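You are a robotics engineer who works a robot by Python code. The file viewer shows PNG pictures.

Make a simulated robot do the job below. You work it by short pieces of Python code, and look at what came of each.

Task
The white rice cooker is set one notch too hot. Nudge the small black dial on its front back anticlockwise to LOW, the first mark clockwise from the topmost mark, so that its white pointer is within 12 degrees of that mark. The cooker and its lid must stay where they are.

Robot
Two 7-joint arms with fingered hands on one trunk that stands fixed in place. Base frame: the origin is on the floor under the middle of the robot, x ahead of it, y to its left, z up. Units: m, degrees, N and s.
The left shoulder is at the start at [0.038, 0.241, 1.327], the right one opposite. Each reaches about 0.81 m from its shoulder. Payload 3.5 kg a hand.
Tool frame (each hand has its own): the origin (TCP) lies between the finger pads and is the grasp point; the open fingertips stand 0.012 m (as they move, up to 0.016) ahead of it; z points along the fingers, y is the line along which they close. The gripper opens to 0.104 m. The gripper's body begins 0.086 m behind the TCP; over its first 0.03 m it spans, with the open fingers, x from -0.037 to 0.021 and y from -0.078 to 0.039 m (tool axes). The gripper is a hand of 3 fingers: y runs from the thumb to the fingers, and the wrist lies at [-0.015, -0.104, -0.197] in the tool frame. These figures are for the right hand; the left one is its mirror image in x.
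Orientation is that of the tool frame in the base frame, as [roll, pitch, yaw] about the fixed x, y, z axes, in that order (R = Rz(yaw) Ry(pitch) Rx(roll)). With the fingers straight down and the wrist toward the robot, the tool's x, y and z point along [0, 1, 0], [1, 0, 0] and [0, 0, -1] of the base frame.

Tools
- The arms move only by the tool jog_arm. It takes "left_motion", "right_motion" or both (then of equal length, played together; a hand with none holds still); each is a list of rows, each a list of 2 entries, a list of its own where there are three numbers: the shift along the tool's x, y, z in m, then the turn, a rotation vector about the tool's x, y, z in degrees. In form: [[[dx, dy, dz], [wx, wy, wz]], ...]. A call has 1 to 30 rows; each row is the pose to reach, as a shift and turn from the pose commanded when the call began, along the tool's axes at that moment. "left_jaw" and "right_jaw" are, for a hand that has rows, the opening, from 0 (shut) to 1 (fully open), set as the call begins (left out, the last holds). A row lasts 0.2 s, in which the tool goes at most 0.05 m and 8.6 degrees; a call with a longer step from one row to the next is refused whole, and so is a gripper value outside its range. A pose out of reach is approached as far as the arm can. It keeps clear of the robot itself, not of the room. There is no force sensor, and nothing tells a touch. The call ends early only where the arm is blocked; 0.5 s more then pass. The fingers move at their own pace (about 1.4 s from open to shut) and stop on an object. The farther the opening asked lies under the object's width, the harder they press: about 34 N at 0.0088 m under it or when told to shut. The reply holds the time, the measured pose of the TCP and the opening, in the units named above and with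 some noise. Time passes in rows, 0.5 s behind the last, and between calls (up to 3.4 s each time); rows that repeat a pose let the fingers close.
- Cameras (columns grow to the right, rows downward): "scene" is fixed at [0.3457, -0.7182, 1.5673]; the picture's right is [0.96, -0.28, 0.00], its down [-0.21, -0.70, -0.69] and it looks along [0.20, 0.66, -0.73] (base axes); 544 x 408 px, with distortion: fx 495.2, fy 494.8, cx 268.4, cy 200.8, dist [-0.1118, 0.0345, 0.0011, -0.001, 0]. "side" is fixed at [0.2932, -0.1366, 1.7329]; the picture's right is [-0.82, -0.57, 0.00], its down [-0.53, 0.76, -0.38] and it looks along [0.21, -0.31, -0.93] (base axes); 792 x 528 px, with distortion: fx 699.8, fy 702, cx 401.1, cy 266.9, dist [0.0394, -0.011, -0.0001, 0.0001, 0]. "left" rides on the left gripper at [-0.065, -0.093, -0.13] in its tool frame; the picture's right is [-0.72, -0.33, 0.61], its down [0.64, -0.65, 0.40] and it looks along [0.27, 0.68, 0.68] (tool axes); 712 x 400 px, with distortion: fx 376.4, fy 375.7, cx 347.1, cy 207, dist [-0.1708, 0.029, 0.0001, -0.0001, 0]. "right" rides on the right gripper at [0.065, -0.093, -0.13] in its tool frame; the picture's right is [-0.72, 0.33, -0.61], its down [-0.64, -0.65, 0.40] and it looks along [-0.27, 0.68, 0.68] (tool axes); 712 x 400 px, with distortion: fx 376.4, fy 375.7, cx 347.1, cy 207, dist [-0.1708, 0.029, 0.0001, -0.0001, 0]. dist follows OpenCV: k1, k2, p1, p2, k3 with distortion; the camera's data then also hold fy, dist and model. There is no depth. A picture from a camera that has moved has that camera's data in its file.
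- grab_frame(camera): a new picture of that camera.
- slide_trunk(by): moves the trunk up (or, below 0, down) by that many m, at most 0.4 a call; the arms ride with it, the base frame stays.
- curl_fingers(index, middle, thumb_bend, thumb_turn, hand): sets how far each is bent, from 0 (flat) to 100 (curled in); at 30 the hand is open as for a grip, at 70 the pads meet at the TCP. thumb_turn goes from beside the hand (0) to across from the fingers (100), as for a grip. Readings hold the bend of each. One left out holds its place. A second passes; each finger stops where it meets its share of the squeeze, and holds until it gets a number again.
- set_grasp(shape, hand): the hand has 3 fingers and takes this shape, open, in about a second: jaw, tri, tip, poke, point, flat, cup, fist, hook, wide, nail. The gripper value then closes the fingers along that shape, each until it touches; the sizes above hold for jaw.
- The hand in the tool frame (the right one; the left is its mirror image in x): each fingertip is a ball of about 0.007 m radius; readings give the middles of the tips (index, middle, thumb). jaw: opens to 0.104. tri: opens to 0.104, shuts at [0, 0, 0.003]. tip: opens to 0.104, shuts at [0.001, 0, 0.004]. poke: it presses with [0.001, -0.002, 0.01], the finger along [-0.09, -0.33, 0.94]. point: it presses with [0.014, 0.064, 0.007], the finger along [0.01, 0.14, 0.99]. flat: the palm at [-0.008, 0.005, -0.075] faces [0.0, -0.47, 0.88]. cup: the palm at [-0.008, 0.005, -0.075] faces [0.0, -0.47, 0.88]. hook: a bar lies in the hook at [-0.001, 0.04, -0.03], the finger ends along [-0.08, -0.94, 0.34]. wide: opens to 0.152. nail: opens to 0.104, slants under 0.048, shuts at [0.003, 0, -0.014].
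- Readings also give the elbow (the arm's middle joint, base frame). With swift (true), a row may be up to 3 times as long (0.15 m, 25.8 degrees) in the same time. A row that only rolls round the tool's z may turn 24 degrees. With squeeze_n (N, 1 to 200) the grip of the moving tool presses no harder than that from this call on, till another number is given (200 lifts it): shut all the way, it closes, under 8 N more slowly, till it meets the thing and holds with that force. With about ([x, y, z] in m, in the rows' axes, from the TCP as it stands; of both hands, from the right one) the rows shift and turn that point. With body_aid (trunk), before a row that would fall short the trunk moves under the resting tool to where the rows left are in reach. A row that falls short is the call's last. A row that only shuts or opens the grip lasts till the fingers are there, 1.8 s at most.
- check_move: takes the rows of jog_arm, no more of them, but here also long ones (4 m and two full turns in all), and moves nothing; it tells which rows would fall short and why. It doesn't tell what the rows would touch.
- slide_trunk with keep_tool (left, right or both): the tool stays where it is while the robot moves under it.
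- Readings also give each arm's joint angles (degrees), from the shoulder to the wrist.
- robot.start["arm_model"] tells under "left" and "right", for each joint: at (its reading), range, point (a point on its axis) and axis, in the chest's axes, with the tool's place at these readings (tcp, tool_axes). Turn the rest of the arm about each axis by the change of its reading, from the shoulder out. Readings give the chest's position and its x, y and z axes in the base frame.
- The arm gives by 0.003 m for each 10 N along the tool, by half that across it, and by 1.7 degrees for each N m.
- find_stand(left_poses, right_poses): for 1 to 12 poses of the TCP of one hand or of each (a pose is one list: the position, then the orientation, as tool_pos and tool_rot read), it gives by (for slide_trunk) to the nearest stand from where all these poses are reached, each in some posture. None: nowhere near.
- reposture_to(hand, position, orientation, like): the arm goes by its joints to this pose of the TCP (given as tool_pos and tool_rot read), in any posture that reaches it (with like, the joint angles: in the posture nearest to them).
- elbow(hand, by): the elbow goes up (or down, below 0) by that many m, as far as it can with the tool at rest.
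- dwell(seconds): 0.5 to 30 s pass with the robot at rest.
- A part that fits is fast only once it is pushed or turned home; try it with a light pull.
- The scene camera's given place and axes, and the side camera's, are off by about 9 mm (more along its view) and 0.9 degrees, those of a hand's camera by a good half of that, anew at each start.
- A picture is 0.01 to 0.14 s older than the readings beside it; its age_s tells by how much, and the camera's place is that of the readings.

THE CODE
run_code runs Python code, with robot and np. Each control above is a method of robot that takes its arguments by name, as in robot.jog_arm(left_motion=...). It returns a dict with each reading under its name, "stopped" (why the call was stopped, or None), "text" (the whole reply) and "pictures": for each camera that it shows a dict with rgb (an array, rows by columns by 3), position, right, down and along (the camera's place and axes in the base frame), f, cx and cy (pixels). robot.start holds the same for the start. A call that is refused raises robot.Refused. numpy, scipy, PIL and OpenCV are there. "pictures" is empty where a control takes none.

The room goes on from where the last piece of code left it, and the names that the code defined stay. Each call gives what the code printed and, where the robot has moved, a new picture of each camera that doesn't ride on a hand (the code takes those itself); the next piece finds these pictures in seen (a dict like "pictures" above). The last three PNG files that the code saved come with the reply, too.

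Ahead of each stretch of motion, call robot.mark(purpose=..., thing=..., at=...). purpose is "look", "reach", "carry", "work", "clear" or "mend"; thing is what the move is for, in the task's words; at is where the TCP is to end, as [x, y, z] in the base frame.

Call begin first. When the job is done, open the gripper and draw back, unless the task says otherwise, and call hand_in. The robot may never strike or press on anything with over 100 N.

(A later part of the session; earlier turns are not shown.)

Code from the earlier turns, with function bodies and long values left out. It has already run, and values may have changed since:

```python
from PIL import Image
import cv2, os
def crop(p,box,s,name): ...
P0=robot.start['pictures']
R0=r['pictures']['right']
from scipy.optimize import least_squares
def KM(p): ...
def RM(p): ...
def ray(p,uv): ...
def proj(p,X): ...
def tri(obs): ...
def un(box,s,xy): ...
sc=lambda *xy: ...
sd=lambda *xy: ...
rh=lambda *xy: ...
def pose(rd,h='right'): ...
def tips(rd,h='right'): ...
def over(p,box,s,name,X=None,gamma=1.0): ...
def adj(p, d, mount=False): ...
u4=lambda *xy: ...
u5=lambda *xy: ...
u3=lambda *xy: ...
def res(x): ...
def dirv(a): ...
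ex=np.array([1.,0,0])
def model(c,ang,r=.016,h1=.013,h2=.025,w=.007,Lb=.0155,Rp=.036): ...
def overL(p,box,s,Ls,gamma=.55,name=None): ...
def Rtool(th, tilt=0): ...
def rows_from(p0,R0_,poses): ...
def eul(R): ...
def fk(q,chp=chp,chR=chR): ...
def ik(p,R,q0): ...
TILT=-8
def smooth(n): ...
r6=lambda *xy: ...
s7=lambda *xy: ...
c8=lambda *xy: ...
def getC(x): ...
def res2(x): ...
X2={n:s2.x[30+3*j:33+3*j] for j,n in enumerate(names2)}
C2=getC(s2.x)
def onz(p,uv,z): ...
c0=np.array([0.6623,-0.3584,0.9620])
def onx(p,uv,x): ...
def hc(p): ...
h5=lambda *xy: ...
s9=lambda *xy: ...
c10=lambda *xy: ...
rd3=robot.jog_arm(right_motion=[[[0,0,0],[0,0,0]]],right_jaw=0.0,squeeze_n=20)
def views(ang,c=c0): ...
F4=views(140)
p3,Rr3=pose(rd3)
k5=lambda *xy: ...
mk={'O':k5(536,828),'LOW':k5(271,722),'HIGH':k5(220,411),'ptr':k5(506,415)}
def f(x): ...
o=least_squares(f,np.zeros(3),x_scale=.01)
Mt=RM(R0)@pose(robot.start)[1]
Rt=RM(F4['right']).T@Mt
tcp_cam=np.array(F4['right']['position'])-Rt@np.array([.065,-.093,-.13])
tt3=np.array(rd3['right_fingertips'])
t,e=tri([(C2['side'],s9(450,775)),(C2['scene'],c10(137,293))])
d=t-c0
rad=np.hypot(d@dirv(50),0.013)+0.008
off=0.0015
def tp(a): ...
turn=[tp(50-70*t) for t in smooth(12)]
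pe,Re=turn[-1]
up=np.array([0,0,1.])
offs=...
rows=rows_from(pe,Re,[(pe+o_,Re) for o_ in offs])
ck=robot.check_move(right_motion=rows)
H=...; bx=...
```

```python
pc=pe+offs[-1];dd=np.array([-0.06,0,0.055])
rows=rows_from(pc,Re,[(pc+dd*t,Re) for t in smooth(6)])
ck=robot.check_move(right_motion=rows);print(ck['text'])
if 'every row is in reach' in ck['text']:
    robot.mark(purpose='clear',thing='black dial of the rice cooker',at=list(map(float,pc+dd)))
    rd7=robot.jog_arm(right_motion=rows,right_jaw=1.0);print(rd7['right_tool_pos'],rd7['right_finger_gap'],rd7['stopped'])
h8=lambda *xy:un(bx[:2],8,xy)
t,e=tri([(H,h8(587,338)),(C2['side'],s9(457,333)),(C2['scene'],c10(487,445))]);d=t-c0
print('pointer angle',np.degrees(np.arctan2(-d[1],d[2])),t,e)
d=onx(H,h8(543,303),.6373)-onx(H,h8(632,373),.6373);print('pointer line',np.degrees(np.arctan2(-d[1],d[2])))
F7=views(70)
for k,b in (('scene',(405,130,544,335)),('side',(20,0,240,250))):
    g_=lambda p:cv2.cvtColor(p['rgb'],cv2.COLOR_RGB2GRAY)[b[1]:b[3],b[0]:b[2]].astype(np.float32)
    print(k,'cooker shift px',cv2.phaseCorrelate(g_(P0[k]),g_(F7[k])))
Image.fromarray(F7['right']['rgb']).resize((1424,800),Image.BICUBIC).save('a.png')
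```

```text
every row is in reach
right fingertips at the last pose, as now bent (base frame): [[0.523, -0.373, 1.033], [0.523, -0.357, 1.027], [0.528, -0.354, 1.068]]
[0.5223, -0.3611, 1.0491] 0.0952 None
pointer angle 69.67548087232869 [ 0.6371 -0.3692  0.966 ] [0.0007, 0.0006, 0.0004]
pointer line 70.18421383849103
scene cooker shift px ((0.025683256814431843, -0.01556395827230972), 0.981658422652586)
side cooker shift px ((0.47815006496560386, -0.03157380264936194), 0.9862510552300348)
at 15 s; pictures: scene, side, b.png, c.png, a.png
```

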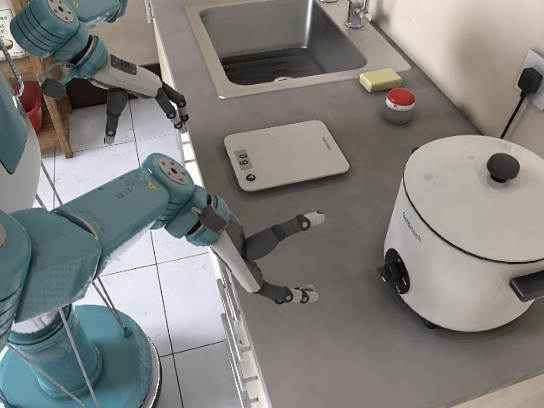

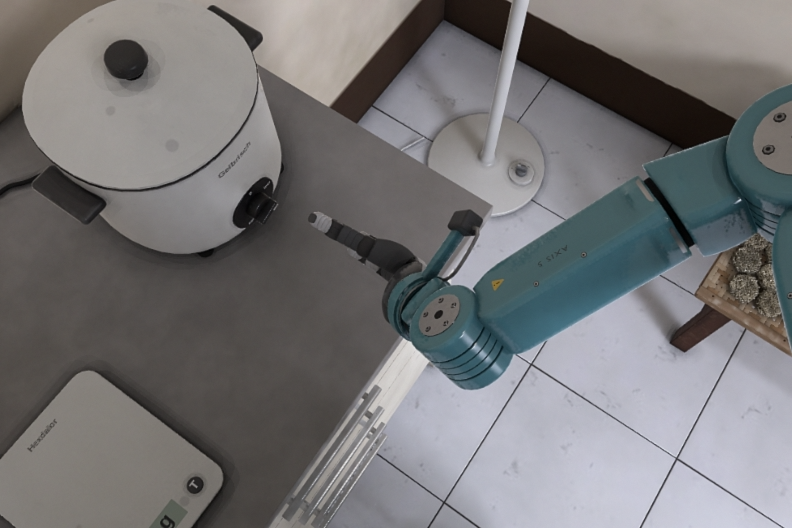

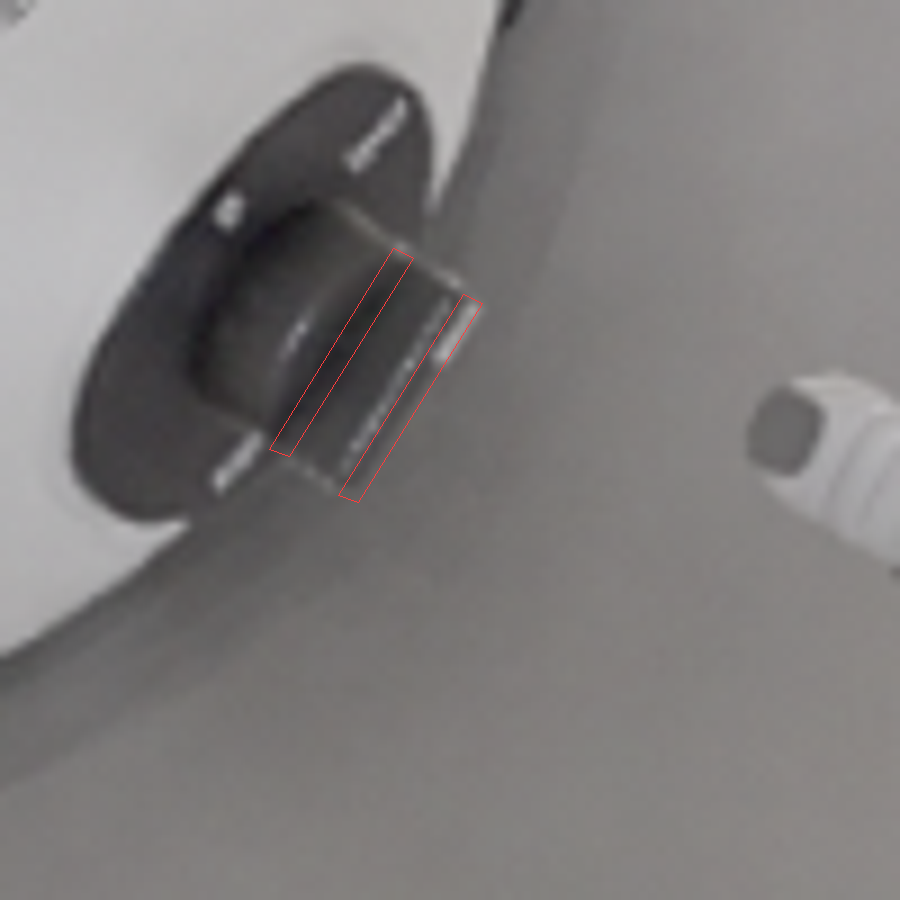

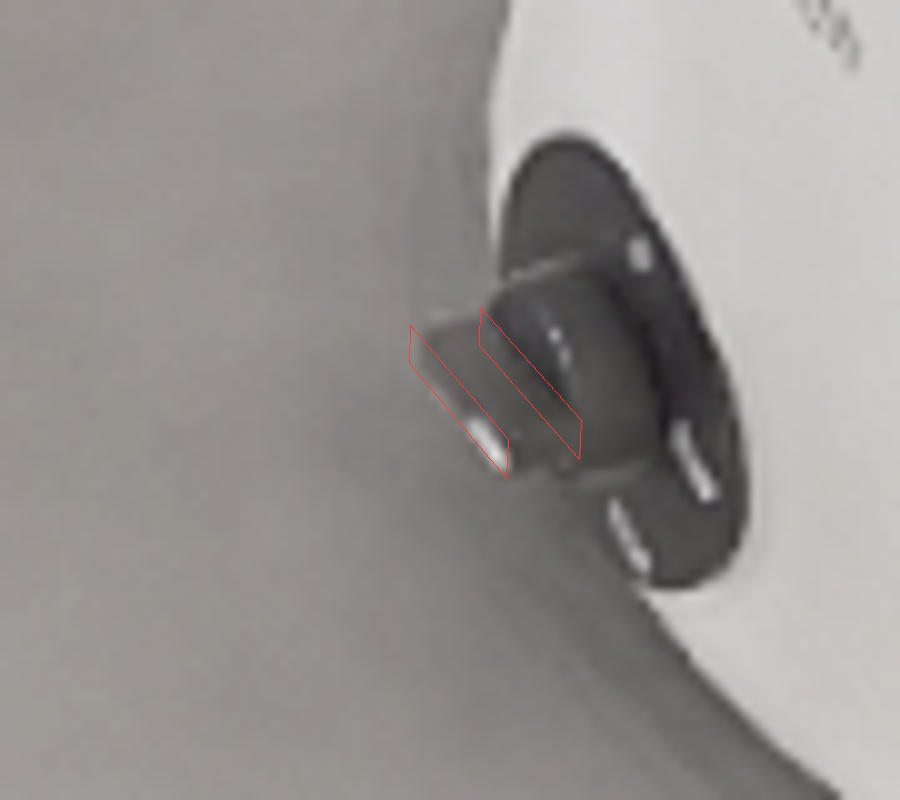

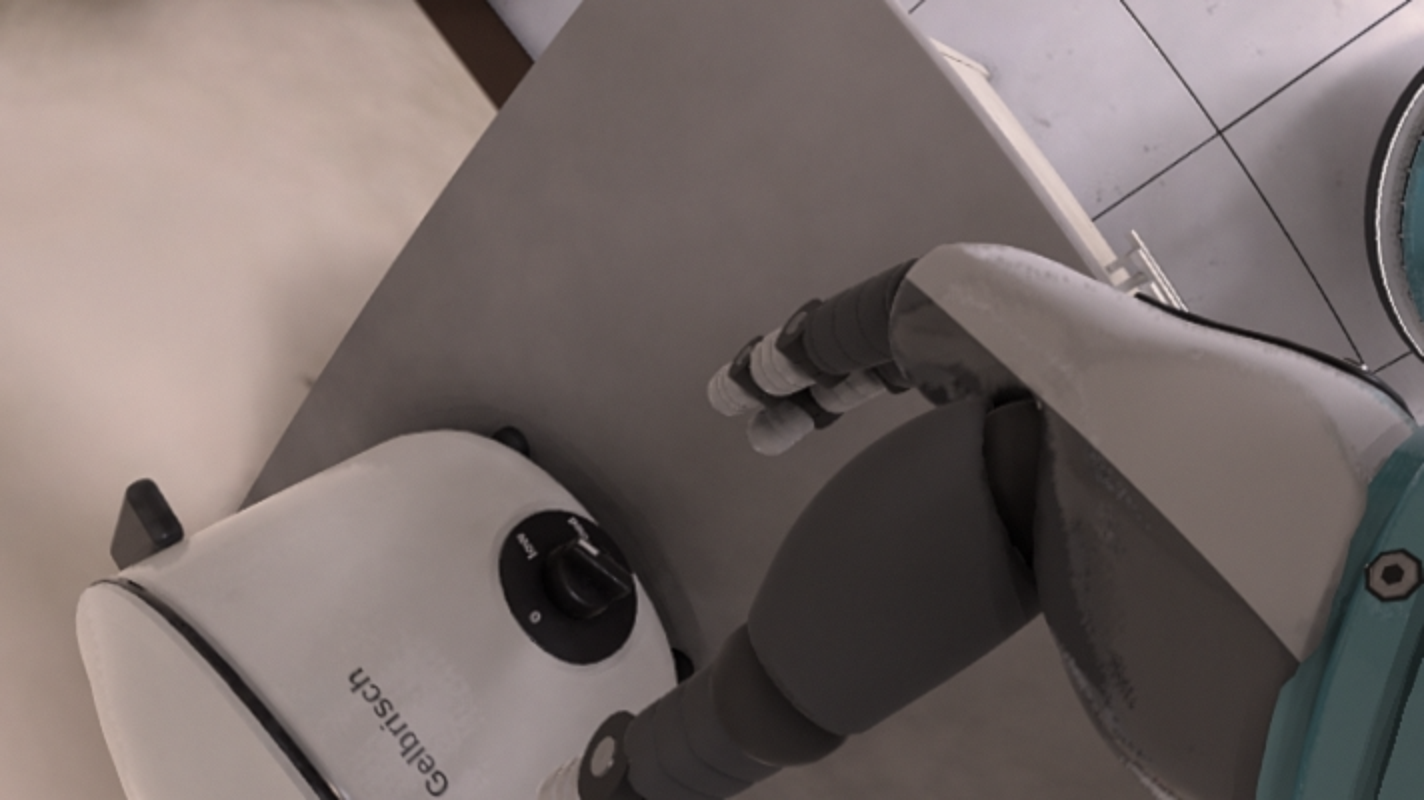

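Request:
hand_in()

```text
Handed in.
```

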